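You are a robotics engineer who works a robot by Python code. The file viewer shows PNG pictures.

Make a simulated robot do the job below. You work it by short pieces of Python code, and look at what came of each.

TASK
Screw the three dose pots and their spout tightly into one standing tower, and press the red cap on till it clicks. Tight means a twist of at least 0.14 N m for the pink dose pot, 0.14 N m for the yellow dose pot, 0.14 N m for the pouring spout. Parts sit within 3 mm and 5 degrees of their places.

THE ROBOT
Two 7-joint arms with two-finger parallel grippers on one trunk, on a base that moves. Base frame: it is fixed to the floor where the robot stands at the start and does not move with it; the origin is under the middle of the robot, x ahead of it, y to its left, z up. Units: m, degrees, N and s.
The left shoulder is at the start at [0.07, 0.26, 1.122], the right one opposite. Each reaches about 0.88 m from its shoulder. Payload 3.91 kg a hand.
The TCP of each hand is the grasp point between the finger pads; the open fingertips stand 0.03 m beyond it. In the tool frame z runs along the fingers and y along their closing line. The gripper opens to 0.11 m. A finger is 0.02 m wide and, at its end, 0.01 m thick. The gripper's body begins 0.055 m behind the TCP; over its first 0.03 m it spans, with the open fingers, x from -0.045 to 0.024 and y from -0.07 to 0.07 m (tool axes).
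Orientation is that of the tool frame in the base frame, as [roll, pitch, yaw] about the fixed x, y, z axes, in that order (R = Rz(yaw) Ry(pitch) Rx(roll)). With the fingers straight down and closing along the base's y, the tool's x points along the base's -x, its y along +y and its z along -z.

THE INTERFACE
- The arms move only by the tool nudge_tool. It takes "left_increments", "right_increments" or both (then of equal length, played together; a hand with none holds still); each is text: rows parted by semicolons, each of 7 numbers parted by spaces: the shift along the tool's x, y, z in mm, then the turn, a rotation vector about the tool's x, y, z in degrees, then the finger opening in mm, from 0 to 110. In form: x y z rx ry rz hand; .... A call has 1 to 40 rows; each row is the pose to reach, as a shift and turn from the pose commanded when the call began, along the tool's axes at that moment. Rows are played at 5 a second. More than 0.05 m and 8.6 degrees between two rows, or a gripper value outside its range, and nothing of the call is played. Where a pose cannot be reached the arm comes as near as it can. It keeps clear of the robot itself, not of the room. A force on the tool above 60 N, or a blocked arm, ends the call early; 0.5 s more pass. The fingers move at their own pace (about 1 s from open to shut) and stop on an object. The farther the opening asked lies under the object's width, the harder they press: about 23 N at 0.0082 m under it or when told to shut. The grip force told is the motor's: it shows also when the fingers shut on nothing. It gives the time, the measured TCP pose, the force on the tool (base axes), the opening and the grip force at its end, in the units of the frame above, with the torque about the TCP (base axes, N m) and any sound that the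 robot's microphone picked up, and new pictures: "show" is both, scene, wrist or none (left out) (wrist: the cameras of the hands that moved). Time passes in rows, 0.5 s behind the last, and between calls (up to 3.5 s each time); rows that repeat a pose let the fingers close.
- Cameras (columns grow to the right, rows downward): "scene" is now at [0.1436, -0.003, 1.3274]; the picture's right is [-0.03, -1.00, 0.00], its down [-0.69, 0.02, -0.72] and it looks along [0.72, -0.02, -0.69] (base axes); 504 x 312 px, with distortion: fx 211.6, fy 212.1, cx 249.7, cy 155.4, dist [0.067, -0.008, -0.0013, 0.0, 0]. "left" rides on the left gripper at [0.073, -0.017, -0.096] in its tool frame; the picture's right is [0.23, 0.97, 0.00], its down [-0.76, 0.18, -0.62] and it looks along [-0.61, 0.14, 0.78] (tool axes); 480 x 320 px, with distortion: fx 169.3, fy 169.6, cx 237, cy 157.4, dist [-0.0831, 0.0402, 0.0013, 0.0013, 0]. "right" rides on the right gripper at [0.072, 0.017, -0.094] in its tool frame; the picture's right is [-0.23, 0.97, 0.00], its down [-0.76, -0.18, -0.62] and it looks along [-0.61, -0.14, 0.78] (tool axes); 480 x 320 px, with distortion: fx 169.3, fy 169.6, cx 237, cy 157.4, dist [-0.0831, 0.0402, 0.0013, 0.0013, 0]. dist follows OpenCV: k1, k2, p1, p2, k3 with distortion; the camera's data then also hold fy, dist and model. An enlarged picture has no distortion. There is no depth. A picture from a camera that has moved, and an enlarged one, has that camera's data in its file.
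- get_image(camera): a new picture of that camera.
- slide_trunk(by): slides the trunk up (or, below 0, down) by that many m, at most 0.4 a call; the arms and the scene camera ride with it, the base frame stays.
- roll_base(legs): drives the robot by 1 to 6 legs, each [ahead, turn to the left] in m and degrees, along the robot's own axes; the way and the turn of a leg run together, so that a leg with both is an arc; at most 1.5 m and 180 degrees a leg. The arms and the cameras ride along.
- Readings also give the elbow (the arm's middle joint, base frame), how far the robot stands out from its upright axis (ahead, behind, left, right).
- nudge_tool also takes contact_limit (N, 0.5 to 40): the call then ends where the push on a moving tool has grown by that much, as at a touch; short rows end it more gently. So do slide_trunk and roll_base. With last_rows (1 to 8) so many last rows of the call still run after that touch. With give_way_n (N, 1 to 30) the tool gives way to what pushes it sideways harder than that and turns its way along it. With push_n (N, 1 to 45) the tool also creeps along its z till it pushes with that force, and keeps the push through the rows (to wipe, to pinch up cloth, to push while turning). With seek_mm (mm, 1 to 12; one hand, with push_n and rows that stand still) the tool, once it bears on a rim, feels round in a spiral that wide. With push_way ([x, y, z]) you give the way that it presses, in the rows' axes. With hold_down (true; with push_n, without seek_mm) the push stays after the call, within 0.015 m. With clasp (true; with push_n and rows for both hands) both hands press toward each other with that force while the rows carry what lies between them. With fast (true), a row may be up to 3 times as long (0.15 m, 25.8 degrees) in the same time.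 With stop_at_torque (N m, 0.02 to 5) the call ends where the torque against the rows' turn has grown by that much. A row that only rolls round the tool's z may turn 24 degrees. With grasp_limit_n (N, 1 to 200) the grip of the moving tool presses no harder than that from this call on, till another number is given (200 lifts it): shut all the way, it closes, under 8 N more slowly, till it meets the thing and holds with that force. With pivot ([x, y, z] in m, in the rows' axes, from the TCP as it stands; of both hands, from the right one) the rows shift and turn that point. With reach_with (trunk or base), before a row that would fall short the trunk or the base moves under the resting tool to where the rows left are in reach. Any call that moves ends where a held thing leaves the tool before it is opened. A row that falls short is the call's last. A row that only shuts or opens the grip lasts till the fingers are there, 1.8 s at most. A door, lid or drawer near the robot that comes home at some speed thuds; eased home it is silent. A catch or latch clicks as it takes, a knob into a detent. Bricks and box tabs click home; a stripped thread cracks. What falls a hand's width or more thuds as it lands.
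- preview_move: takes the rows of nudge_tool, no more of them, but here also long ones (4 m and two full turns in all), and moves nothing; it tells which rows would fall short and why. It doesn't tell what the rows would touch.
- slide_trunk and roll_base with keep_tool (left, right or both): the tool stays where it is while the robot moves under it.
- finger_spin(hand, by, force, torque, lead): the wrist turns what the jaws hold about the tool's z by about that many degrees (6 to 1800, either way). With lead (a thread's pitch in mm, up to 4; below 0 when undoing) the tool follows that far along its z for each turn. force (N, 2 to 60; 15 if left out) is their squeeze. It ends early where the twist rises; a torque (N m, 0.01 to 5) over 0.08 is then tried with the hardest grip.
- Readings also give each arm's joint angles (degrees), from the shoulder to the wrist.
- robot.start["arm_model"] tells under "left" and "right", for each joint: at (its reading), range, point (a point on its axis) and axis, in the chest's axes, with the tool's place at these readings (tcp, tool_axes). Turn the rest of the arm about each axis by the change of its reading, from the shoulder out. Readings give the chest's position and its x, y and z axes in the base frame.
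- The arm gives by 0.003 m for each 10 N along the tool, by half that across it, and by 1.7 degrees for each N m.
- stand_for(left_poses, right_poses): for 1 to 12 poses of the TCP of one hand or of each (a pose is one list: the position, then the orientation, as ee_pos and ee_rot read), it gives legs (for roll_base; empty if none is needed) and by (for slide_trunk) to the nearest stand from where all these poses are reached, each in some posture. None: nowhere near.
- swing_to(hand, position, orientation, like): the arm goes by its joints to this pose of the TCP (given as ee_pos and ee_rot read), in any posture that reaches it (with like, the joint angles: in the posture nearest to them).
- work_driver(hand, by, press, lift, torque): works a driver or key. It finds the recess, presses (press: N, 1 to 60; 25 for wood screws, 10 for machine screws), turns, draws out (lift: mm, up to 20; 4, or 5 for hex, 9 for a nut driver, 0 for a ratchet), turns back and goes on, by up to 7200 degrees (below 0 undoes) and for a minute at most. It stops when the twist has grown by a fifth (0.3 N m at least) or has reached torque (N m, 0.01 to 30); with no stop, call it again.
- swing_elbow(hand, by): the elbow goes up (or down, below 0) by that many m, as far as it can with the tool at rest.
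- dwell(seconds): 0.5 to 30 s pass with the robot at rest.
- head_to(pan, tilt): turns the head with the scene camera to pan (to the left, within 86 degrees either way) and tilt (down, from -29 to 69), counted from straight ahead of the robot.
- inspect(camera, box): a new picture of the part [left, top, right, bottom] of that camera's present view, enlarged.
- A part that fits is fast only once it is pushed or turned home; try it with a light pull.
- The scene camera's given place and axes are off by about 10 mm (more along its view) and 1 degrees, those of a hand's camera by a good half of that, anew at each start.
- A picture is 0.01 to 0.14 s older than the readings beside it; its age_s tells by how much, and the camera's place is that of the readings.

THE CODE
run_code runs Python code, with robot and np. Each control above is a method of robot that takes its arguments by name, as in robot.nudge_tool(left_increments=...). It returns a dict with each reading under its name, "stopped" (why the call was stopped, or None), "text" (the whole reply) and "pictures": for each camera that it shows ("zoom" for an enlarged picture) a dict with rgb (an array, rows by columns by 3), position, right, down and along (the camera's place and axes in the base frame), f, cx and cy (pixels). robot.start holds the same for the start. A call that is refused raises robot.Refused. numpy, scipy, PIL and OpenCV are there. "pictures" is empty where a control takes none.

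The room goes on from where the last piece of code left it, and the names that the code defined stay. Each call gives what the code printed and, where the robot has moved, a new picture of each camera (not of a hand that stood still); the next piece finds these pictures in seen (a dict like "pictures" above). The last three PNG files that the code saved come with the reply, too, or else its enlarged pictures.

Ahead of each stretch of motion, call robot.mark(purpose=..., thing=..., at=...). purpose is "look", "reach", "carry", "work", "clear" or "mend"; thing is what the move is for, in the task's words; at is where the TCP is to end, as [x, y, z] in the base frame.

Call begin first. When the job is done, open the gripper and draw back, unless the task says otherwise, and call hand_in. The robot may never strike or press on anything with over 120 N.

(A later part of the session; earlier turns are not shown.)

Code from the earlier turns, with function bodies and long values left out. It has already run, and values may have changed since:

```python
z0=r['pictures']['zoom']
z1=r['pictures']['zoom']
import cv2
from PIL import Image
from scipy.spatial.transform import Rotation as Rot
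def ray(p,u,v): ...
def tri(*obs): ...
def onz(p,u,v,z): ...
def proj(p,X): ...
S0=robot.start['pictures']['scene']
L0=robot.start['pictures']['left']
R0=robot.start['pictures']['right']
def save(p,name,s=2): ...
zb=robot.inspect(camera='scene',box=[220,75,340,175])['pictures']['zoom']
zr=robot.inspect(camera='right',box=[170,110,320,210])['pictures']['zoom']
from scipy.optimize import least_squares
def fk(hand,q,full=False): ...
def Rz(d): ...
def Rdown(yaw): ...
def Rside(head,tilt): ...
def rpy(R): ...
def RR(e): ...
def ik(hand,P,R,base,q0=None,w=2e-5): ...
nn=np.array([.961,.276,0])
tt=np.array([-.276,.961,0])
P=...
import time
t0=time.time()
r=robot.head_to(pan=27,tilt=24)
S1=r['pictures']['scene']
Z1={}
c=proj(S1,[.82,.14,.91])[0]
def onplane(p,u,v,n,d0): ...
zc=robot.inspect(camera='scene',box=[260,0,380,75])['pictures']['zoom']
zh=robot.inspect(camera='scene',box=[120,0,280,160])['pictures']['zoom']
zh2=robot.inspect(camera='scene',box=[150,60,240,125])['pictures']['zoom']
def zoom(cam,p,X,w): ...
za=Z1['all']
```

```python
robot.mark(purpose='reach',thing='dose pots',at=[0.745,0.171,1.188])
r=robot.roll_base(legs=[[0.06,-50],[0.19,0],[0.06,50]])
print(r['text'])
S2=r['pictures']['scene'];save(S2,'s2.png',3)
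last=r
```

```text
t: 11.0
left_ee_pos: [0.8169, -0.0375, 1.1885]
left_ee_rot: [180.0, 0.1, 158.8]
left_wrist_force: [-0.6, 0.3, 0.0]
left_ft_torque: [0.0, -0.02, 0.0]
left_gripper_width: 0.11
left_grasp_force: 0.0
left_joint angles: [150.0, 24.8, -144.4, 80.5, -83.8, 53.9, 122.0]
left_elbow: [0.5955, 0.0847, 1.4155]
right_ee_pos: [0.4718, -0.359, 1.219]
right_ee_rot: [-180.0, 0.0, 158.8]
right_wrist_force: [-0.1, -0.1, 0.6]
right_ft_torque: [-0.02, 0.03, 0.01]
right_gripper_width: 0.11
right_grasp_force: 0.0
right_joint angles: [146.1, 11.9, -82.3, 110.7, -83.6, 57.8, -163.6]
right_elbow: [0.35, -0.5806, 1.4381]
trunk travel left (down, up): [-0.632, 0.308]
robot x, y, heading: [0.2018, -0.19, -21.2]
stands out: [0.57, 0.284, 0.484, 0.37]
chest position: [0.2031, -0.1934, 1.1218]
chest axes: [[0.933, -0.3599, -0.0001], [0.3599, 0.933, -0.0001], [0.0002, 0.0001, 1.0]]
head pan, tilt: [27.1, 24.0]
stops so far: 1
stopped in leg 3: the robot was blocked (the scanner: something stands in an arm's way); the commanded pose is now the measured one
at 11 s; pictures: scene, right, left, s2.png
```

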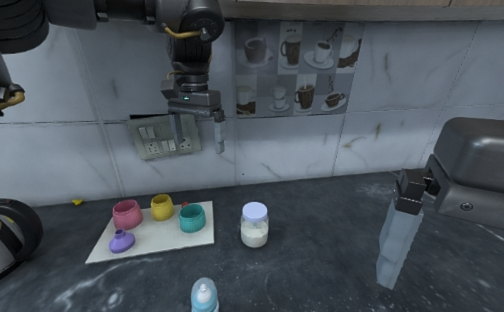

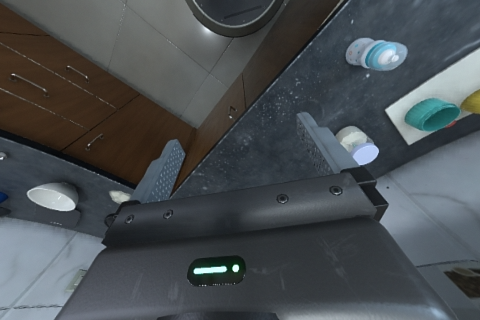

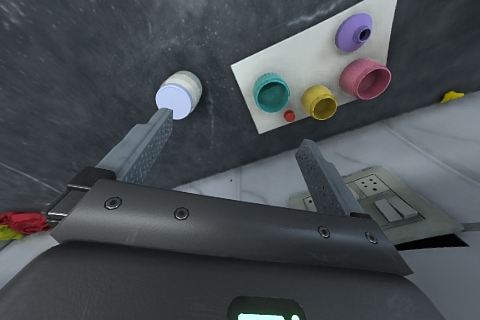

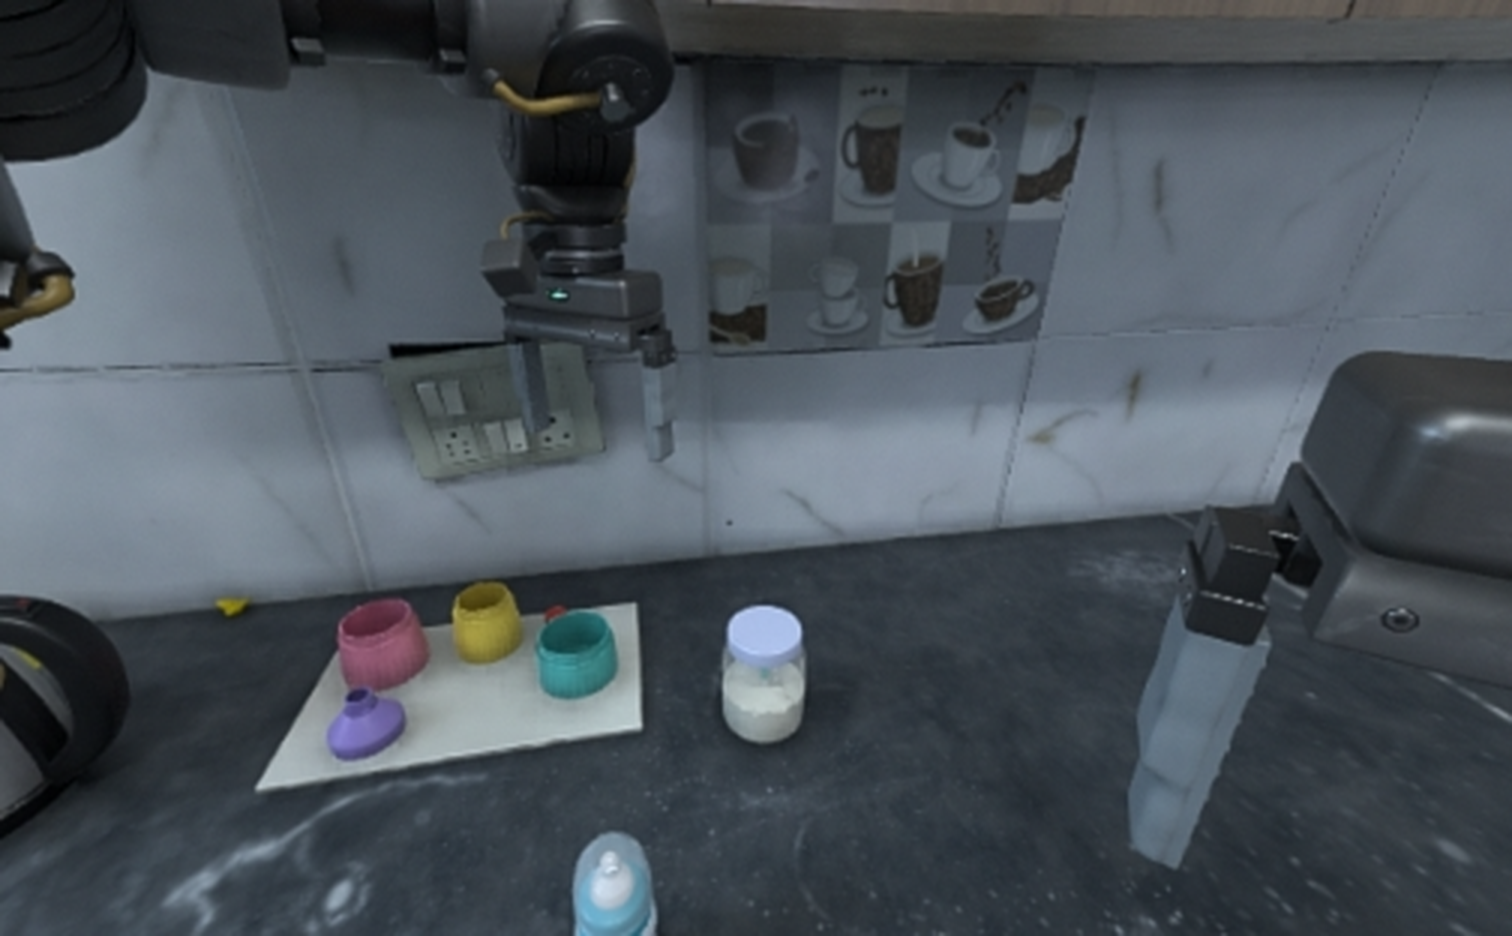

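```python
L2=seen['left'];R2=seen['right'];S2=seen['scene']
X,e=tri((S1,1465/3,3/3),(S2,712/3,3/3));print('door gap',X,X@nn,X@tt,e)
X,e=tri((S1,1146/3,514/3),(S2,729/3,522/3),(L2,232,181));print('wall dot',X,X@nn,X@tt,e)
G=dict(pink=[.848,.245,.92],yel=[.8875,.156,.92],sp=[.753,.206,.91],cap=[.923,.096,.90],teal=[.851,.0445,.915])
Z2={};ZL2={};ZR2={}
for n,X in G.items():
    Z2[n]=zoom('scene',S2,X,70);ZL2[n]=zoom('left',L2,X,96)
ZR2['teal']=zoom('right',R2,G['teal'],96)
Z2['all']=zoom('scene',S2,[.82,.15,.9],150);ZL2['all']=robot.inspect(camera='left',box=[205,0,421,144])['pictures']['zoom']
ZR2['all']=robot.inspect(camera='right',box=[300,30,480,170])['pictures']['zoom']
save(Z2['all'],'a.png',3);save(ZL2['all'],'b.png',3);save(ZR2['all'],'c.png',3)
```

```text
door gap [ 0.8362 -0.1266  1.4558] 0.768682728731905 -0.3524858001767118 [np.float64(0.0016558339231404384), np.float64(0.0016558339231404864)]
wall dot [ 1.1116 -0.0899  0.9329] 1.0434276944505347 -0.3931860776539376 [np.float64(0.009468862114126356), np.float64(0.005858943060896387), np.float64(0.0070731459106835705)]
at 11 s; pictures: a.png, b.png, c.png
```

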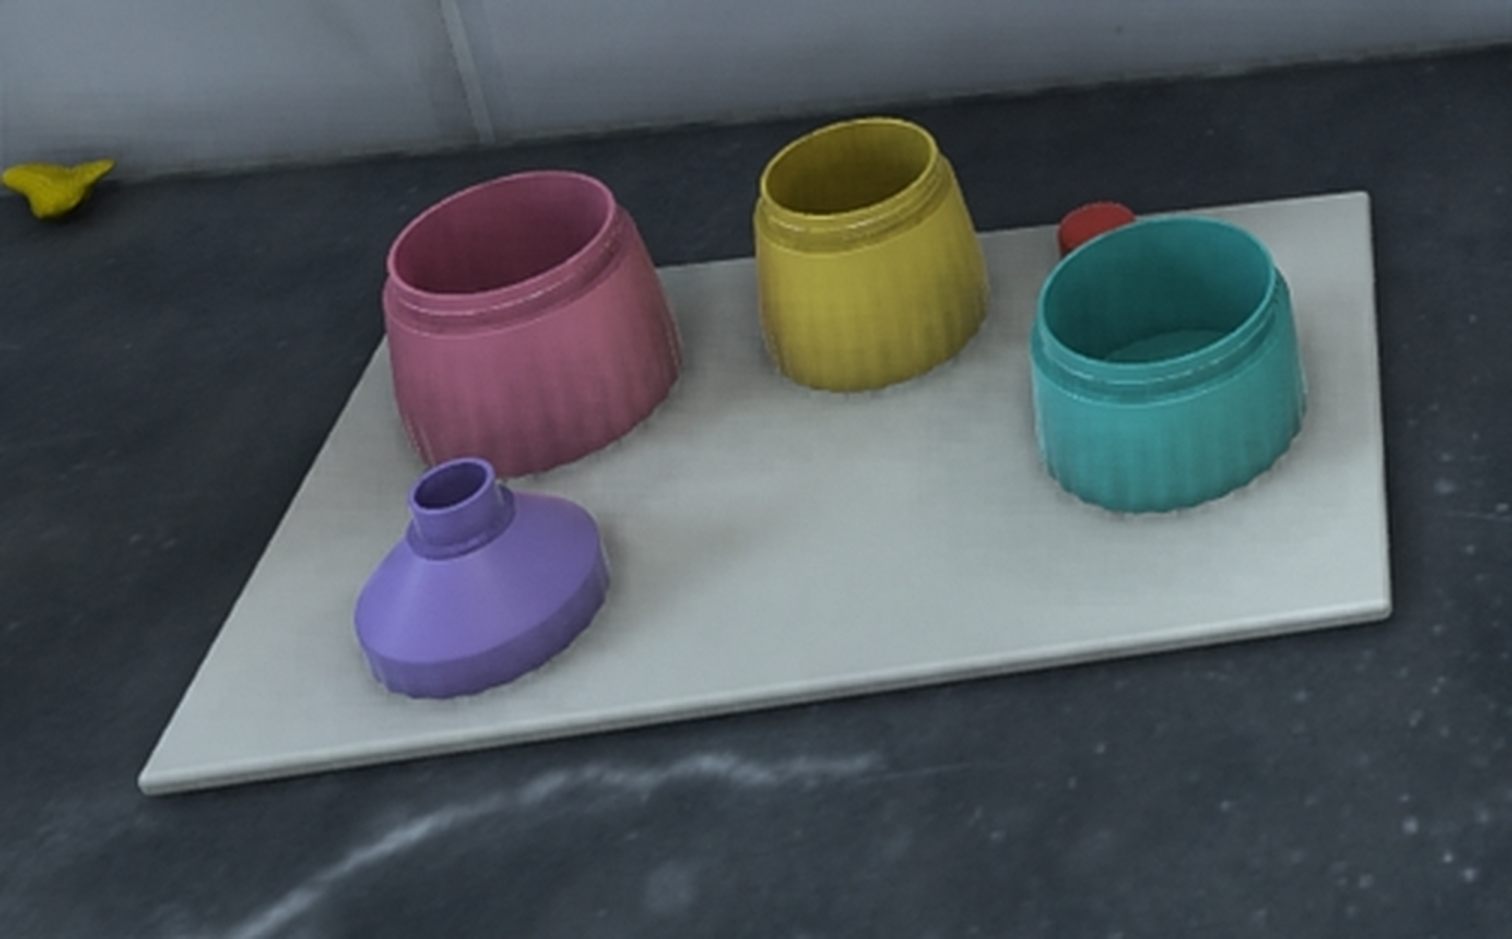

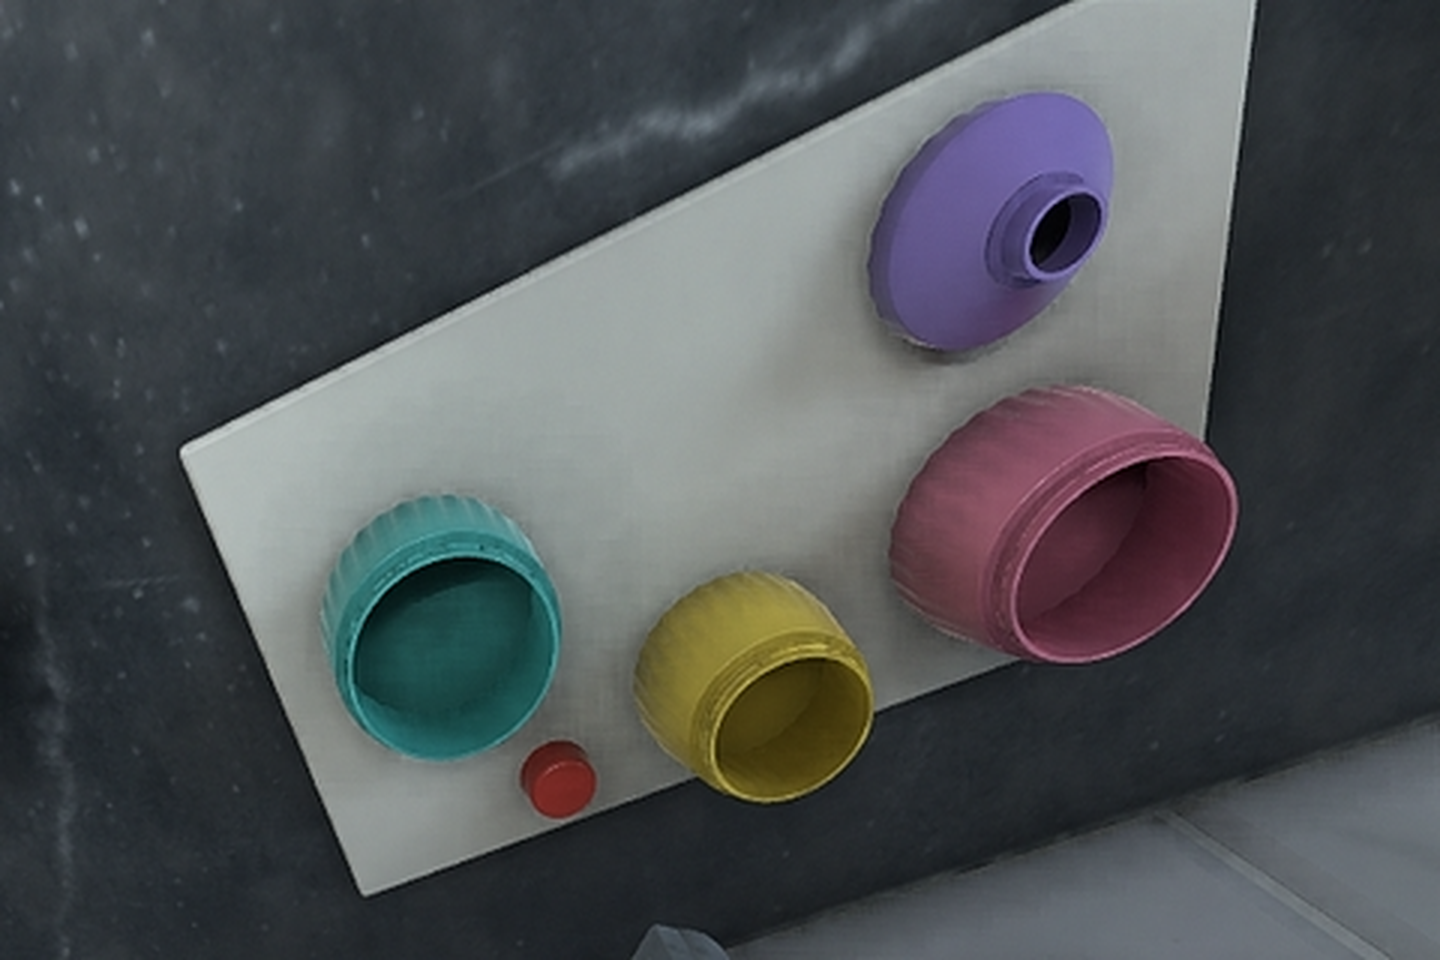

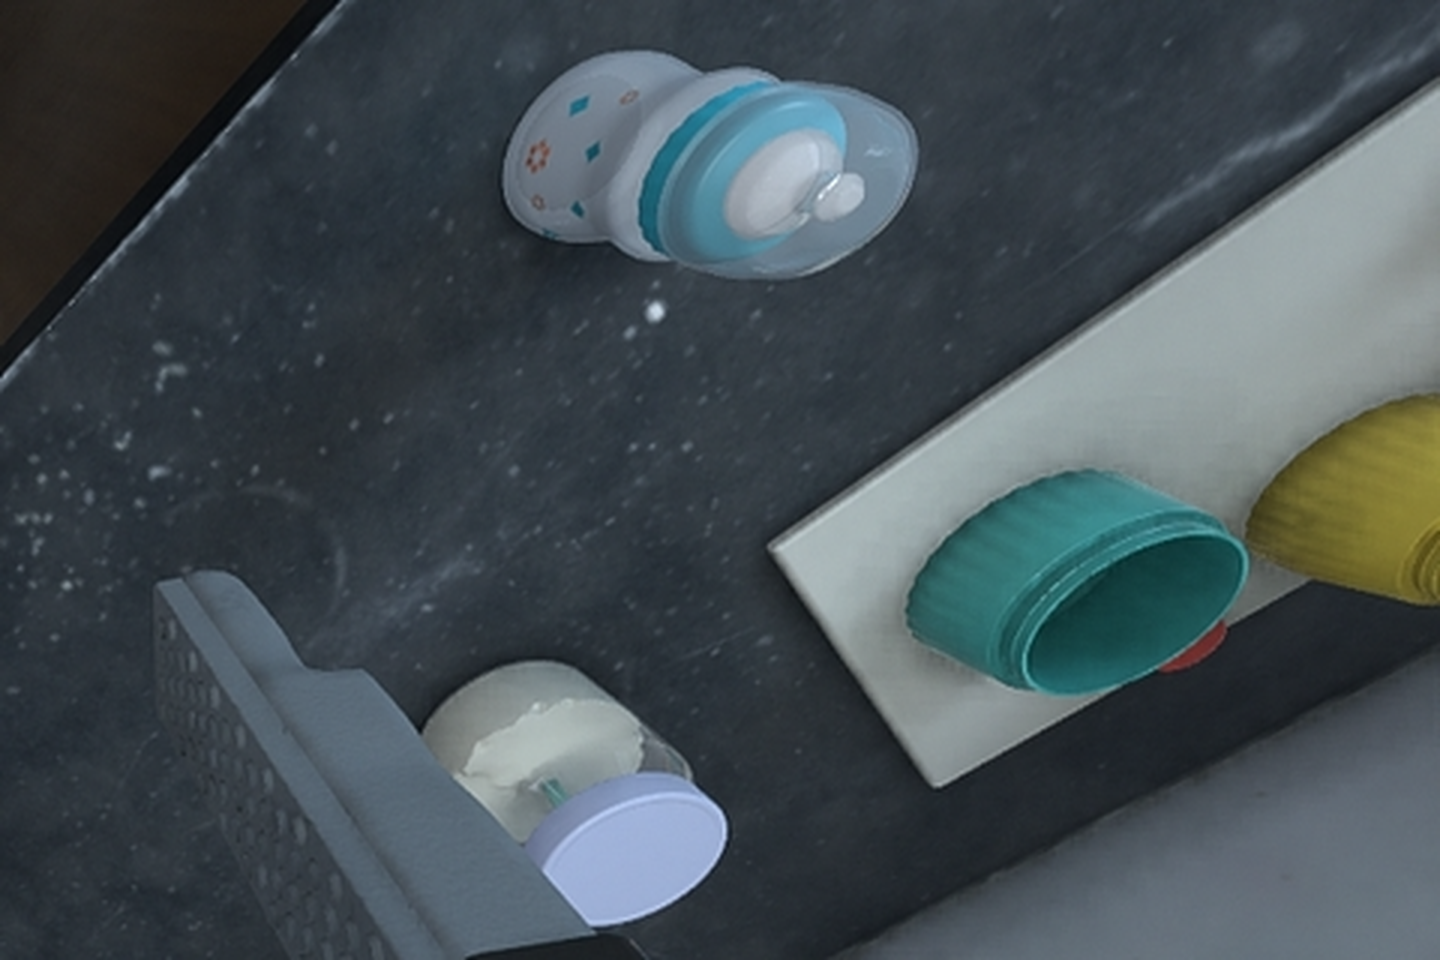

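```python
def rv(v): return Rot.from_rotvec(v).as_matrix()
def camR(p):
    U,_,Vt=np.linalg.svd(np.stack([p['right'],p['down'],p['along']],1));return U@Vt
PAR={};PRI={}
def addp(n,v,s=None,mu=None):
    PAR[n]=np.array(v,float)
    if s is not None: PRI[n]=(np.array(v if mu is None else mu,float),np.array(s,float)*np.ones(len(v)))
    elif n in PRI: del PRI[n]
d2r=np.pi/180
addp('cam_scene',np.zeros(6),[.007,.007,.012]+[.8*d2r]*3)
for c in('left','right'): addp('cam_'+c,np.zeros(6),[.004,.004,.007]+[.5*d2r]*3)
addp('stand0',np.zeros(3),[.003,.003,.3*d2r])
V={}
def addv(n,cam,grp,p):
    V[n]=(cam,grp,p,camR(p))
    if 'g_'+grp not in PAR: addp('g_'+grp,np.zeros(6),[.0006]*3+[.08*d2r]*3)
def corr(n,par=None):
    par=par or PAR
    cam,grp,p,Rc=V[n];c=par['cam_'+cam];g=par['g_'+grp]
    R=rv(g[3:])@Rc@rv(c[3:]);o=p['position']+Rc@c[:3]+g[:3]
    if grp in('S0','S1','L0','R0'):
        s=par['stand0'];Q=rv([0,0,s[2]]);R=Q@R;o=Q@o+[s[0],s[1],0]
    q=dict(p);q.update(position=o,right=R[:,0],down=R[:,1],along=R[:,2]);return q
def px(l,s): return (np.array(l,float)+.5)/s-.5
addv('z0','scene','S0',z0);addv('z1','left','L0',z1);addv('za','scene','S1',za);addv('zb','scene','S0',zb);addv('zr','right','R0',zr)
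addv('s2','scene','S2',Z2['all']);addv('l2','left','L2',ZL2['all']);addv('r2','right','R2',ZR2['all'])
PT=[];CI={}
def addpts(v,s,d):
    for k,uv in d.items(): PT.append((v,k,px(uv,s)))
addpts('s2',3,dict(FL=(140,780),FR=(1389,604),BR=(1366,193)))
addpts('l2',3,dict(FR=(182,452),BR=(365,894)))
addpts('r2',3,dict(FR=(771,548),BR=(936,786),nip=(842,196),dot=(655,311)))
addpts('za',2,dict(FL=(132,431),FR=(964,532),BL=(171,183)))
addpts('z0',1,dict(FL=(57,273),BL=(48,147),FR=(437,203)))
addpts('z1',1,dict(FL=(396,71),BL=(440,236),FR=(13,85)))
addpts('zb',2,dict(FR=(346,272),BR=(252,116),nip=(474,321)))
addpts('zr',2,dict(nip=(491,464)))
for k,X in dict(FL=[.7,.26,.89],FR=[.79,-.04,.89],BL=[.87,.31,.89],BR=[.96,.01,.89],nip=[.595,-.08,1.],dot=[.68,-.07,.885]).items(): addp(k,X)
CI[('s2','pink')]=px([(391,268),(420,218),(480,184),(550,172),(600,183),(613,207),(590,247),(530,283),(460,298),(410,290)],3)
CI[('s2','yel')]=px([(763,187),(790,145),(840,122),(885,118),(925,130),(937,153),(915,187),(865,211),(815,217),(777,208)],3)
CI[('s2','teal')]=px([(1041,313),(1065,262),(1120,228),(1190,216),(1250,231),(1274,272),(1255,317),(1200,352),(1130,365),(1068,350)],3)
CI[('s2','sp')]=px([(411,497),(430,470),(470,459),(493,473),(475,499),(435,512)],3)
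CI[('l2','teal')]=px([(351,670),(375,597),(455,555),(525,575),(558,645),(530,722),(450,760),(380,738)],3)
CI[('l2','yel')]=px([(712,742),(740,682),(810,656),(858,675),(872,715),(845,773),(775,801),(728,783)],3)
CI[('l2','pink')]=px([(1012,600),(1050,510),(1110,466),(1170,453),(1225,478),(1236,520),(1200,600),(1140,648),(1080,661),(1028,643)],3)
CI[('l2','sp')]=px([(1026,252),(1045,207),(1080,191),(1104,217),(1085,260),(1048,277)],3)
CI[('r2','teal')]=px([(1023,660),(1060,595),(1130,549),(1200,533),(1247,565),(1215,622),(1140,674),(1065,693)],3)
for k,X in dict(pink=[.84,.24,.955,.03],yel=[.88,.15,.955,.027],teal=[.85,.04,.945,.036],sp=[.755,.205,.935,.009]).items(): addp(k,X)
def circ(c,a): return np.stack([c[0]+c[3]*np.cos(a),c[1]+c[3]*np.sin(a),c[2]+0*a],1)
AA=np.linspace(0,2*np.pi,241)
def cres(p,c,uv):
    Q=proj(p,circ(c,AA));i=np.argmin(((uv[:,None]-(Q[None,:-1]+Q[None,1:])/2)**2).sum(2),1)
    d=Q[i+1]-Q[i];d/=np.linalg.norm(d,axis=1)[:,None];e=uv-Q[i];return d[:,0]*e[:,1]-d[:,1]*e[:,0]
EXTRA=[]
def matc(par,C):
    z=np.array([par[k][2] for k in('FL','FR','BL','BR')]);return np.r_[(z-z.mean())/.0004,(par['FL']+par['BR']-par['FR']-par['BL'])[:2]/.001]
EXTRA.append(matc)
def solve(show=True):
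    names=list(PAR);sz=np.cumsum([0]+[len(PAR[n]) for n in names])
    def un(x): return {n:x[sz[i]:sz[i+1]] for i,n in enumerate(names)}
    def f(x):
        par=un(x);C={v:corr(v,par) for v in V};out=[(par[n]-m)/s for n,(m,s) in PRI.items()]
        for v,k,uv in PT: out.append((proj(C[v],par[k])[0]-uv)/1.0)
        for (v,k),uv in CI.items(): out.append(cres(C[v],par[k],uv)/(0.6*np.sqrt(max(1,len(uv)/10))))
        for g in EXTRA: out.append(g(par,C))
        return np.concatenate(out)
    s=least_squares(f,np.concatenate([PAR[n] for n in names]),x_scale=.003,loss='soft_l1',f_scale=2,max_nfev=25)
    PAR.update(un(s.x.copy()));sd=un(np.sqrt(np.diag(np.linalg.pinv(s.jac.T@s.jac))))
    print('cost',s.cost,'n',len(s.fun),len(s.x))
    for n in names:
        if n.startswith('g_') or not(show is True or n in show):continue
        print(n,PAR[n],'+-',sd[n])
t0=time.time();solve();print(time.time()-t0)
```

```text
cost 40.23862827568262 n 189 97
cam_scene [ 0.0015  0.0039  0.0064 -0.0212  0.016  -0.0036] +- [0.0029 0.0034 0.0031 0.0035 0.0044 0.003 ]
cam_left [-0.0003  0.0001  0.0039 -0.001  -0.0022 -0.01  ] +- [0.0031 0.0031 0.0046 0.0053 0.0039 0.0043]
cam_right [-0.0005 -0.     -0.0102  0.0002 -0.0029  0.0034] +- [0.0029 0.0031 0.0046 0.0053 0.005  0.0043]
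stand0 [0.0003 0.0002 0.0003] +- [0.0021 0.0025 0.0028]
FL [0.724  0.2585 0.8497] +- [0.0046 0.0045 0.006 ]
FR [ 0.816  -0.0581  0.8498] +- [0.0049 0.0032 0.006 ]
BL [0.914  0.3134 0.8498] +- [0.0062 0.0051 0.006 ]
BR [ 1.0058 -0.0028  0.8498] +- [0.0066 0.0038 0.006 ]
nip [ 0.6102 -0.0975  0.9681] +- [0.0036 0.0028 0.0053]
dot [ 0.6063 -0.1492  0.9793] +- [0.0022 0.0029 0.0018]
pink [0.8755 0.2375 0.9144 0.0314] +- [0.0057 0.0047 0.0058 0.0003]
yel [0.9195 0.1447 0.9146 0.0269] +- [0.0059 0.0042 0.0058 0.0003]
teal [0.8846 0.0291 0.9029 0.0357] +- [0.0054 0.0035 0.0057 0.0003]
sp [0.7869 0.2001 0.8988 0.01  ] +- [0.0049 0.0043 0.0058 0.0002]
2.9525928497314453
at 11 s; pictures: none, as the robot has not moved
```

```python
addv('S1','scene','S1',S1);addv('S2','scene','S2',S2);addv('S0','scene','S0',S0);addv('L2','left','L2',L2);addv('R2','right','R2',R2);addv('zc','scene','S1',zc)
e=PAR['BL']-PAR['FL'];print('mat heading',np.degrees(np.arctan2(e[1],e[0])))
X,e=tri((corr('S1'),1465/3,3/3),(corr('S2'),712/3,3/3));print('door gap',X,X@nn,X@tt,e)
X,e=tri((corr('S1'),1146/3,514/3),(corr('S2'),729/3,522/3),(corr('L2'),232,181));print('wall dot',X,X@nn,X@tt,e);wn=X@nn
X=onplane(corr('zc'),250,91,nn,wn);print('cab back',X);Y=onz(corr('zc'),250,48.5,X[2]);print(Y,Y@nn)
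X,e=tri((corr('S2'),765/3,629/3),(corr('r2'),634/3,858/3),(corr('zb'),553/2,85/2));print('jar lid',X,X@nn,X@tt,e);JAR=X
for u,v in [(0,263),(232,198),(503,128)]:
    X=onz(corr('S0'),u,v,.83);print('edge',X@nn)
def pose(r,h): return np.array(r[h+'_ee_pos']),RR(r[h+'_ee_rot'])
def draw(p,pts=(),curves=(),s=2):
    im=np.array(Image.fromarray(p['rgb']).resize((p['rgb'].shape[1]*s,p['rgb'].shape[0]*s),Image.LANCZOS))
    for X in pts:
        for u in proj(p,X): cv2.circle(im,tuple(int(round(a*16)) for a in np.clip((u+.5)*s-.5,-9999,9999)),40,(255,0,0),1,cv2.LINE_AA,4)
    for X in curves:
        for u in proj(p,X): cv2.circle(im,tuple(int(round(a*16)) for a in np.clip((u+.5)*s-.5,-9999,9999)),14,(255,255,255),-1,cv2.LINE_AA,4)
    return im
ims=[]
for h,v in(('left','L2'),('right','R2')):
    p,R=pose(last,h);row=[]
    for sy in(-1,1):
        T=np.array([[.01,sy*.055,.03],[-.01,sy*.055,.03],[.01,sy*.055,0],[-.01,sy*.055,0],[.01,sy*.065,.03]])@R.T+p
        z=zoom(h,V[v][2],T[:4].mean(0),108);n='f%s%d'%(h,sy);addv(n,h,v,z);row.append(draw(corr(n),[T]))
    Image.fromarray(np.hstack(row)).save('f_%s.png'%h)
p,R=pose(last,'left');T=np.array([[sx*.01,sy*w,.03] for sx in(-1,1) for sy in(-1,1) for w in(.055,.065)])@R.T+p
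z=zoom('scene',S2,T.mean(0),84);addv('sfl','scene','S2',z);Image.fromarray(draw(corr('sfl'),[T])).save('f_s.png')
```

```text
mat heading 16.104578469364778
door gap [ 0.844  -0.1335  1.4409] 0.7742222120603232 -0.36118639640240996 [np.float64(9.682446359582078e-05), np.float64(9.682446359601469e-05)]
wall dot [ 1.1478 -0.105   0.8933] 1.0741016855746028 -0.41770891964808277 [np.float64(0.0009142214803612233), np.float64(0.0006487948631687721), np.float64(0.0012509110225844254)]
cab back [1.0529 0.2255 1.4524]
[0.8385 0.187  1.4524] 0.857357389737665
jar lid [ 0.8476 -0.1755  0.9532] 0.7660806614550805 -0.4025752985622021 [np.float64(0.0011392447866833428), np.float64(0.0006187296210192002), np.float64(0.0009571211789975128)]
edge 0.4640379354914292
edge 0.46421299080375944
edge 0.4614526245401074
at 11 s; pictures: f_left.png, f_right.png, f_s.png
```

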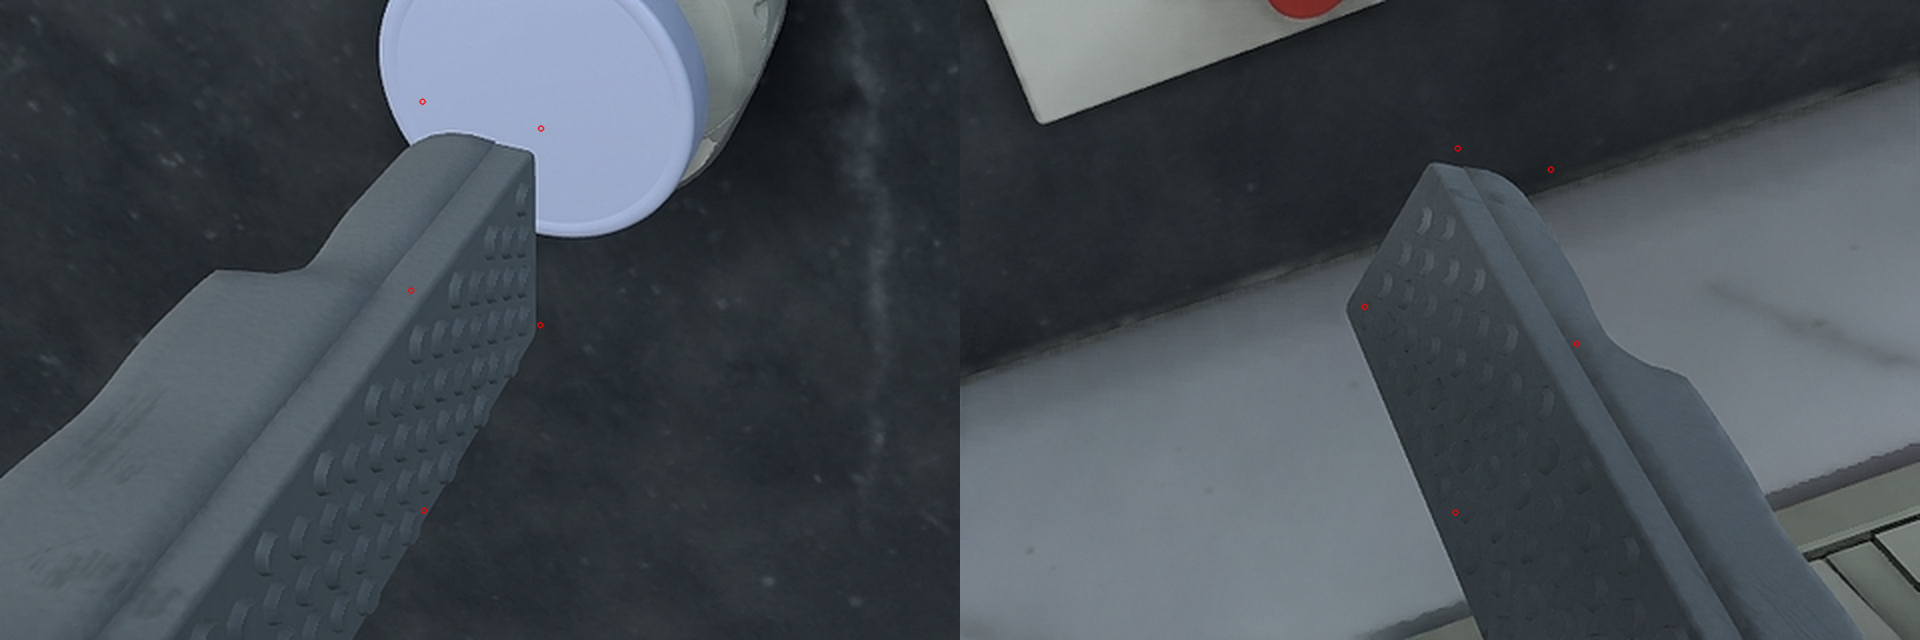

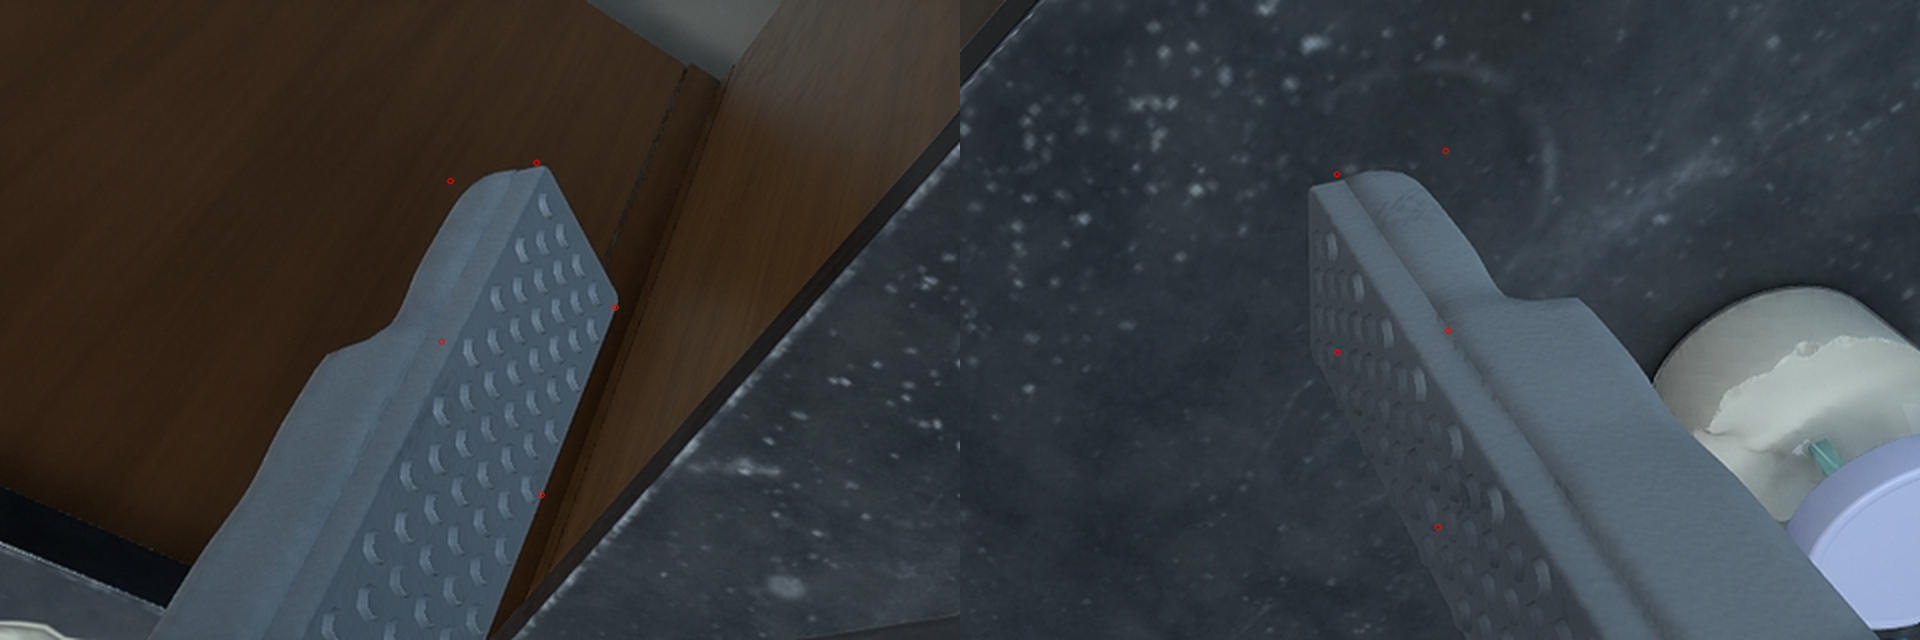

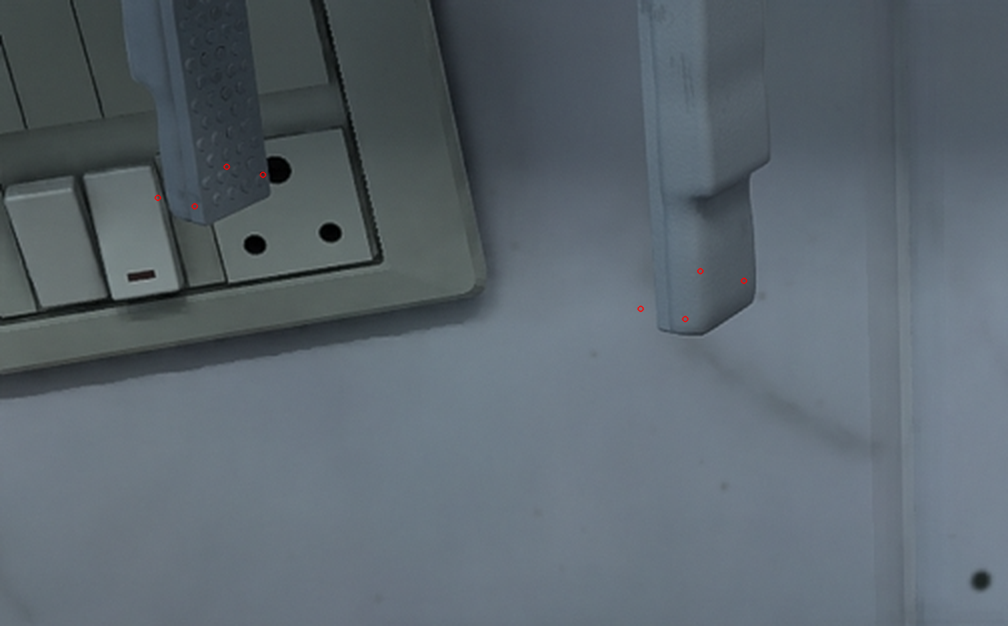

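```python
addp('fing',[.0095,.0547,.03],[.0007,.0007,.0007])
FP=[]
def addf(v,r,h,s,l):
    p,R=pose(r,h)
    for sx,sy,uv in l: FP.append((v,p,R,sx,sy,px(uv,s)))
addf('fleft-1',last,'left',2,[(1,-1,(535,152)),(-1,-1,(536,333))]);addf('fleft1',last,'left',2,[(1,1,(474,162)),(-1,1,(386,308))])
addf('fright-1',last,'right',2,[(1,-1,(545,165)),(-1,-1,(619,300))]);addf('fright1',last,'right',2,[(1,1,(349,187)),(-1,1,(350,355))])
addf('sfl',last,'left',2,[(1,1,(207,224)),(-1,1,(270,195)),(1,-1,(658,331))])
def fres(par,C):
    return np.concatenate([(proj(C[v],p+R@(par['fing']*[sx,sy,1]))[0]-uv)/1.5 for v,p,R,sx,sy,uv in FP])
EXTRA.append(fres)
addp('wd',[1.148,-.105,.893]);addpts('sfl',2,dict(wd=(981,580)))
PT[:]=[a for a in PT if a[1] not in('dot','wd')];del PAR['dot'],PAR['wd']
solve()
print(np.round(fres(PAR,{v:corr(v) for v in V}),1))
for h,p0,r0 in(('left',L0,robot.start),('left',L2,last),('right',R0,robot.start),('right',R2,last)):
    p,R=pose(r0,h);print(h,R.T@(p0['position']-p),R.T@p0['along'],R.T@p0['right'])
for u,v in[(240,285),(236,276),(319,248)]: print('door foot',onz(corr('S0'),u,v,0.02)@nn)
X,e=tri((corr('S0'),256,219),(corr('R2'),232,108));print('handle',X,X@nn,e)
def segd(a,b,c,top,rad):
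    s=np.linspace(0,1,30)[:,None];X=a+(b-a)*s
    dr=np.maximum(np.linalg.norm(X[:,:2]-c[:2],axis=1)-rad,0);dz=np.maximum(X[:,2]-top,0);return np.hypot(dr,dz).min()
zm=PAR['FR'][2];T=np.r_[PAR['teal'][:2],zm]
for base in[(.245,-.2,0,1.122),(.245,-.2,-4,1.122),(.245,-.2,0,1.18)]:
  print(base)
  for hd in(40,45,50):
    R=Rside(hd,18);p=T+[0,0,.027]-.018*R[:,2]
    for q0 in(None,[100,20,-130,80,-30,0,-60]):
        q,e,pts=ik('right',p,R,base,q0)
        print(hd,np.round(q),round(e,4),np.round(pts[3],2),np.round(pts[4],2),[[round(segd(pts[i],pts[i+1],c,t,ra),3) for i in(3,4,5)] for c,t,ra in((JAR,.955,.04),(PAR['nip'],.98,.028))])
  for n,p in dict(cap=[.955,.08,.885],yel=[.92,.145,.9],pink=[.875,.237,.9],t1=T+[0,0,.09],t4=T+[0,0,.24]).items():
        q,e,pts=ik('left',p,Rdown(0),base);print('   ',n,np.round(q),round(e,4),np.round(pts[3],2),np.round(pts[4],2))
```

```text
cost 46.370926087298685 n 212 97
cam_scene [ 0.0003  0.0001  0.0044 -0.0214  0.0148 -0.0045] +- [0.0017 0.0018 0.002  0.0031 0.0031 0.0021]
cam_left [ 0.0005 -0.0011 -0.0006 -0.0072 -0.0004 -0.0091] +- [0.0008 0.001  0.0013 0.0042 0.0029 0.0023]
cam_right [ 0.001  -0.     -0.0174 -0.0035 -0.0044  0.0024] +- [0.0007 0.0009 0.0014 0.0033 0.0023 0.0023]
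stand0 [ 0.0001 -0.0001  0.0004] +- [0.0016 0.0023 0.0026]
FL [0.7225 0.2597 0.8546] +- [0.0018 0.0018 0.0021]
FR [ 0.8147 -0.0562  0.8547] +- [0.0018 0.001  0.0021]
BL [0.9127 0.3148 0.8547] +- [0.0028 0.0021 0.0021]
BR [ 1.0046 -0.0007  0.8546] +- [0.0028 0.0013 0.0021]
nip [ 0.6078 -0.0957  0.9741] +- [0.0016 0.0011 0.0021]
pink [0.8736 0.2388 0.9193 0.0313] +- [0.0017 0.0018 0.002  0.0002]
yel [0.9175 0.1461 0.9198 0.0268] +- [0.0019 0.0014 0.002  0.0002]
teal [0.8825 0.0307 0.9083 0.0356] +- [0.0016 0.0008 0.0018 0.0002]
sp [0.7853 0.2012 0.9037 0.01  ] +- [0.0014 0.0014 0.0019 0.0002]
fing [0.0097 0.0558 0.0301] +- [0.0001 0.0004 0.0007]
[ 0.4 -0.6  0.1  0.1 -0.5 -0.2  0.1  0.4  0.1  0.5 -0.3  0.1 -0.2  0.3
  0.3 -1.  -0.3 -0.   0.6 -0.6 -0.2 -0.4]
left [ 0.0744 -0.0184 -0.095 ] [-0.6076  0.1426  0.7812] [0.2287 0.9735 0.0002]
left [ 0.0707 -0.0191 -0.0943] [-0.6051  0.1423  0.7833] [0.2291 0.9734 0.0001]
right [ 0.0713  0.0177 -0.0944] [-0.6071 -0.1403  0.7823] [-0.2263  0.974  -0.0008]
right [ 0.0705  0.017  -0.0923] [-0.6081 -0.1405  0.7813] [-0.2262  0.974  -0.001 ]
door foot 0.46605058850515385
door foot 0.5133021853476291
door foot 0.5043044246144222
handle [ 0.2262 -0.1288  1.4557] 0.1818621396782022 [np.float64(0.18543383230791272), np.float64(0.18543383230791274)]
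(0.245, -0.2, 0, 1.122)
40 [  62.   -5.  -83.   77.    0.  -44. -114.] 0.0 [ 0.65 -0.4   0.95] [ 0.72 -0.17  0.94] [[np.float64(0.091), np.float64(0.089), np.float64(0.095)], [np.float64(0.105), np.float64(0.093), np.float64(0.095)]]
40 [  91.  -12. -123.   77.   -1.  -43.  -60.] 0.0 [ 0.68 -0.36  1.11] [ 0.73 -0.16  0.99] [[np.float64(0.09), np.float64(0.088), np.float64(0.096)], [np.float64(0.107), np.float64(0.095), np.float64(0.095)]]
45 [  61.   -4.  -79.   76.   -4.  -38. -116.] 0.0 [ 0.65 -0.4   0.94] [ 0.73 -0.19  0.95] [[np.float64(0.081), np.float64(0.076), np.float64(0.081)], [np.float64(0.121), np.float64(0.107), np.float64(0.108)]]
45 [  90.  -10. -124.   76.    3.  -37.  -65.] 0.0 [ 0.68 -0.37  1.1 ] [ 0.74 -0.18  0.98] [[np.float64(0.077), np.float64(0.073), np.float64(0.081)], [np.float64(0.123), np.float64(0.108), np.float64(0.108)]]
50 [  61.   -3.  -77.   75.   -9.  -32. -117.] 0.0 [ 0.65 -0.41  0.94] [ 0.74 -0.2   0.95] [[np.float64(0.071), np.float64(0.062), np.float64(0.066)], [np.float64(0.138), np.float64(0.122), np.float64(0.122)]]
50 [  89.   -8. -123.   75.    6.  -31.  -70.] 0.0 [ 0.69 -0.38  1.1 ] [ 0.75 -0.19  0.98] [[np.float64(0.067), np.float64(0.059), np.float64(0.066)], [np.float64(0.139), np.float64(0.122), np.float64(0.122)]]
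    cap [ 100.    4. -146.   31.  -64.   52.  124.] 0.0002 [0.69 0.07 1.16] [0.92 0.03 1.12]
    yel [ 109.   18. -143.   54.  -59.   41.  130.] 0.0 [0.67 0.16 1.22] [0.89 0.11 1.15]
    pink [ 114.   30. -145.   65.  -59.   35.  125.] 0.0 [0.63 0.24 1.23] [0.85 0.2  1.15]
    t1 [ 116.   14. -133.   71.  -64.   35.  146.] 0.0 [0.66 0.13 1.27] [0.85 0.01 1.2 ]
    t4 [ 129.    6. -142.   58.  -74.   56.  132.] 0.0 [0.63 0.08 1.34] [ 0.84 -0.02  1.33]
(0.245, -0.2, -4, 1.122)
40 [  61.  -10.  -83.   71.   -1.  -40. -115.] 0.0 [ 0.63 -0.39  0.95] [ 0.71 -0.17  0.94] [[np.float64(0.096), np.float64(0.092), np.float64(0.095)], [np.float64(0.101), np.float64(0.092), np.float64(0.095)]]
40 [  90.  -17. -123.   71.   -1.  -39.  -60.] 0.0 [ 0.66 -0.36  1.1 ] [ 0.72 -0.16  0.99] [[np.float64(0.094), np.float64(0.091), np.float64(0.096)], [np.float64(0.103), np.float64(0.094), np.float64(0.095)]]
45 [  61.   -9.  -79.   71.   -5.  -34. -117.] 0.0 [ 0.63 -0.4   0.95] [ 0.72 -0.18  0.95] [[np.float64(0.085), np.float64(0.078), np.float64(0.081)], [np.float64(0.117), np.float64(0.106), np.float64(0.108)]]
45 [  89.  -15. -123.   71.    3.  -34.  -66.] 0.0 [ 0.66 -0.37  1.1 ] [ 0.73 -0.18  0.98] [[np.float64(0.082), np.float64(0.076), np.float64(0.081)], [np.float64(0.119), np.float64(0.107), np.float64(0.108)]]
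50 [  61.   -8.  -77.   70.  -10.  -28. -118.] 0.0 [ 0.63 -0.4   0.95] [ 0.73 -0.2   0.95] [[np.float64(0.075), np.float64(0.063), np.float64(0.066)], [np.float64(0.134), np.float64(0.121), np.float64(0.122)]]
50 [  88.  -13. -122.   70.    6.  -27.  -70.] 0.0 [ 0.67 -0.38  1.09] [ 0.74 -0.19  0.98] [[np.float64(0.072), np.float64(0.062), np.float64(0.066)], [np.float64(0.135), np.float64(0.122), np.float64(0.122)]]
    cap [ 106.   14. -144.   48.  -59.   43.  133.] 0.0 [0.7 0.1 1.2] [0.92 0.04 1.13]
    yel [ 112.   25. -142.   62.  -60.   36.  132.] 0.0 [0.68 0.17 1.23] [0.89 0.11 1.15]
    pink [ 117.   37. -146.   71.  -59.   32.  126.] 0.0 [0.64 0.25 1.24] [0.85 0.2  1.16]
    t1 [ 118.   21. -133.   78.  -63.   32.  149.] 0.0 [0.67 0.14 1.27] [0.85 0.01 1.2 ]
    t4 [ 131.   13. -139.   65.  -75.   51.  135.] 0.0 [0.63 0.1  1.35] [ 0.84 -0.01  1.33]
(0.245, -0.2, 0, 1.18)
40 [  54.   -7.  -81.   70.    7.  -37. -125.] 0.0 [ 0.62 -0.39  0.96] [ 0.7  -0.17  0.94] [[np.float64(0.104), np.float64(0.097), np.float64(0.095)], [np.float64(0.093), np.float64(0.088), np.float64(0.095)]]
40 [  84.  -14. -129.   70.    6.  -42.  -63.] 0.0 [ 0.67 -0.34  1.12] [ 0.72 -0.16  0.99] [[np.float64(0.09), np.float64(0.088), np.float64(0.096)], [np.float64(0.107), np.float64(0.095), np.float64(0.095)]]
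45 [  54.   -5.  -78.   70.    2.  -32. -125.] 0.0 [ 0.62 -0.39  0.96] [ 0.72 -0.18  0.94] [[np.float64(0.091), np.float64(0.081), np.float64(0.081)], [np.float64(0.111), np.float64(0.103), np.float64(0.108)]]
45 [  83.  -12. -128.   70.   10.  -36.  -69.] 0.0 [ 0.68 -0.36  1.12] [ 0.73 -0.18  0.98] [[np.float64(0.078), np.float64(0.074), np.float64(0.081)], [np.float64(0.122), np.float64(0.107), np.float64(0.108)]]
50 [  54.   -4.  -76.   69.   -4.  -26. -126.] 0.0 [ 0.62 -0.4   0.97] [ 0.73 -0.19  0.95] [[np.float64(0.079), np.float64(0.065), np.float64(0.066)], [np.float64(0.129), np.float64(0.12), np.float64(0.122)]]
50 [  82.  -10. -127.   69.   12.  -29.  -74.] 0.0 [ 0.68 -0.37  1.11] [ 0.74 -0.19  0.98] [[np.float64(0.069), np.float64(0.06), np.float64(0.066)], [np.float64(0.138), np.float64(0.122), np.float64(0.122)]]
    cap [  94.    4. -146.   30.  -58.   49.  128.] 0.0001 [0.69 0.07 1.18] [0.92 0.03 1.13]
    yel [ 103.   18. -142.   53.  -56.   37.  131.] 0.0 [0.68 0.16 1.24] [0.89 0.11 1.15]
    pink [ 107.   31. -143.   64.  -54.   32.  127.] 0.0 [0.64 0.24 1.26] [0.85 0.2  1.16]
    t1 [ 110.   15. -133.   72.  -60.   30.  148.] 0.0 [0.67 0.13 1.29] [0.85 0.01 1.2 ]
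    t4 [ 124.   11. -135.   65.  -70.   46.  139.] 0.0 [0.64 0.11 1.37] [ 0.84 -0.01  1.34]
at 11 s; pictures: none, as the robot has not moved
```

```python
from scipy.spatial.transform import Slerp
from scipy.special import comb
CMD={h:pose(last,h) for h in('left','right')};OPEN=dict(left=110,right=110)
def bez(C,s):
    C=np.array(C,float);n=len(C)-1;s=np.atleast_1d(s)[:,None]
    return sum(comb(n,i)*s**i*(1-s)**(n-i)*C[i] for i in range(n+1))
def path(h,ctrl,R1=None,n=10,op=None,rs=(0,1)):
    p0,R0_=CMD[h];R1=R0_ if R1 is None else R1;op=OPEN[h] if op is None else op
    u=np.arange(1,n+1)/n;s=0.25*u+0.75*(3*u*u-2*u**3)
    D=bez([p0]+list(ctrl),np.linspace(0,1,300));L=np.r_[0,np.cumsum(np.linalg.norm(np.diff(D,axis=0),axis=1))]+np.linspace(0,1e-6,300)
    Pp=np.stack([np.interp(s*L[-1],L,D[:,i]) for i in range(3)],1)
    sl=Slerp([0,1],Rot.from_matrix([R0_,R1]));sr=np.clip((s-rs[0])/(rs[1]-rs[0]),0,1)
    return [(Pp[i],sl(sr[i]).as_matrix(),op) for i in range(n)]
def rows(h,W):
    p0,R0_=CMD[h]
    return '; '.join(' '.join('%.2f'%a for a in np.r_[1000*R0_.T@(p-p0),np.degrees(Rot.from_matrix(R0_.T@R).as_rotvec()),o]) for p,R,o in W)
def brief(r,hs=('left','right')):
    print('t',r['t'],'stopped',r['stopped'],'chest',r.get('chest position'))
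    for h in hs: print(h,r[h+'_ee_pos'],r[h+'_ee_rot'],'F',r[h+'_wrist_force'],'M',r[h+'_ft_torque'],'w',r[h+'_gripper_width'],r[h+'_grasp_force'],'q',r[h+'_joint angles'],'el',r[h+'_elbow'],'cmd',CMD[h][0])
    known=('t:','left_','right_','trunk tr','robot x','stands','chest','head pan')
    for l in r['text'].split('\n'):
        if not l.startswith(known) or 'mean' in l: print('  |',l)
LOG=[]
def go(left=None,right=None,preview=False,**kw):
    global last
    W=dict(left=left,right=right);a={h+'_increments':rows(h,w) for h,w in W.items() if w}
    if preview: print(robot.preview_move(**a)['text']);return
    r=robot.nudge_tool(**a,**kw);last=r
    for h,w in W.items():
        if w:
            OPEN[h]=w[-1][2];CMD[h]=(np.array(w[-1][0]),w[-1][1])
            if r['stopped'] or 'push_n' in kw or 'give_way_n' in kw: CMD[h]=pose(r,h)
    LOG.append((r,dict(CMD)));brief(r);return r
zf=robot.inspect(camera='right',box=[170,0,350,120])['pictures']['zoom'];addv('zf','right','R2',zf)
bc=np.array([.2025,-.192,0])
Image.fromarray(draw(corr('zf'),curves=[circ([.2025,-.192,.02,.285],AA)]+[np.array([a*nn+b*tt for b in np.linspace(-.6,0,40)]) for a in(.46,.5)],s=3)).save('a.png')
bnew=bc+.03*np.array([np.cos(-13.6*d2r),np.sin(-13.6*d2r),0])
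def pre(p): return Rz(-15.2)@(np.array(p)-bnew)+bc
pl=pre([.855,.232,1.03]);pr=pre([.80,-.045,1.05]);print(pl,pr)
WL=path('left',[[.775,-.045,1.10],[.81,-.02,1.04],pl],Rdown(-15.2),18)
WR=path('right',[[.62,-.33,1.17],pr],Rside(43-15.2,30),18)
go(WL,WR,preview=True)
```

```text
[0.9171 0.0605 1.03  ] [ 0.7913 -0.1923  1.05  ]
every row is in reach
at 11 s; pictures: scene, a.png
```

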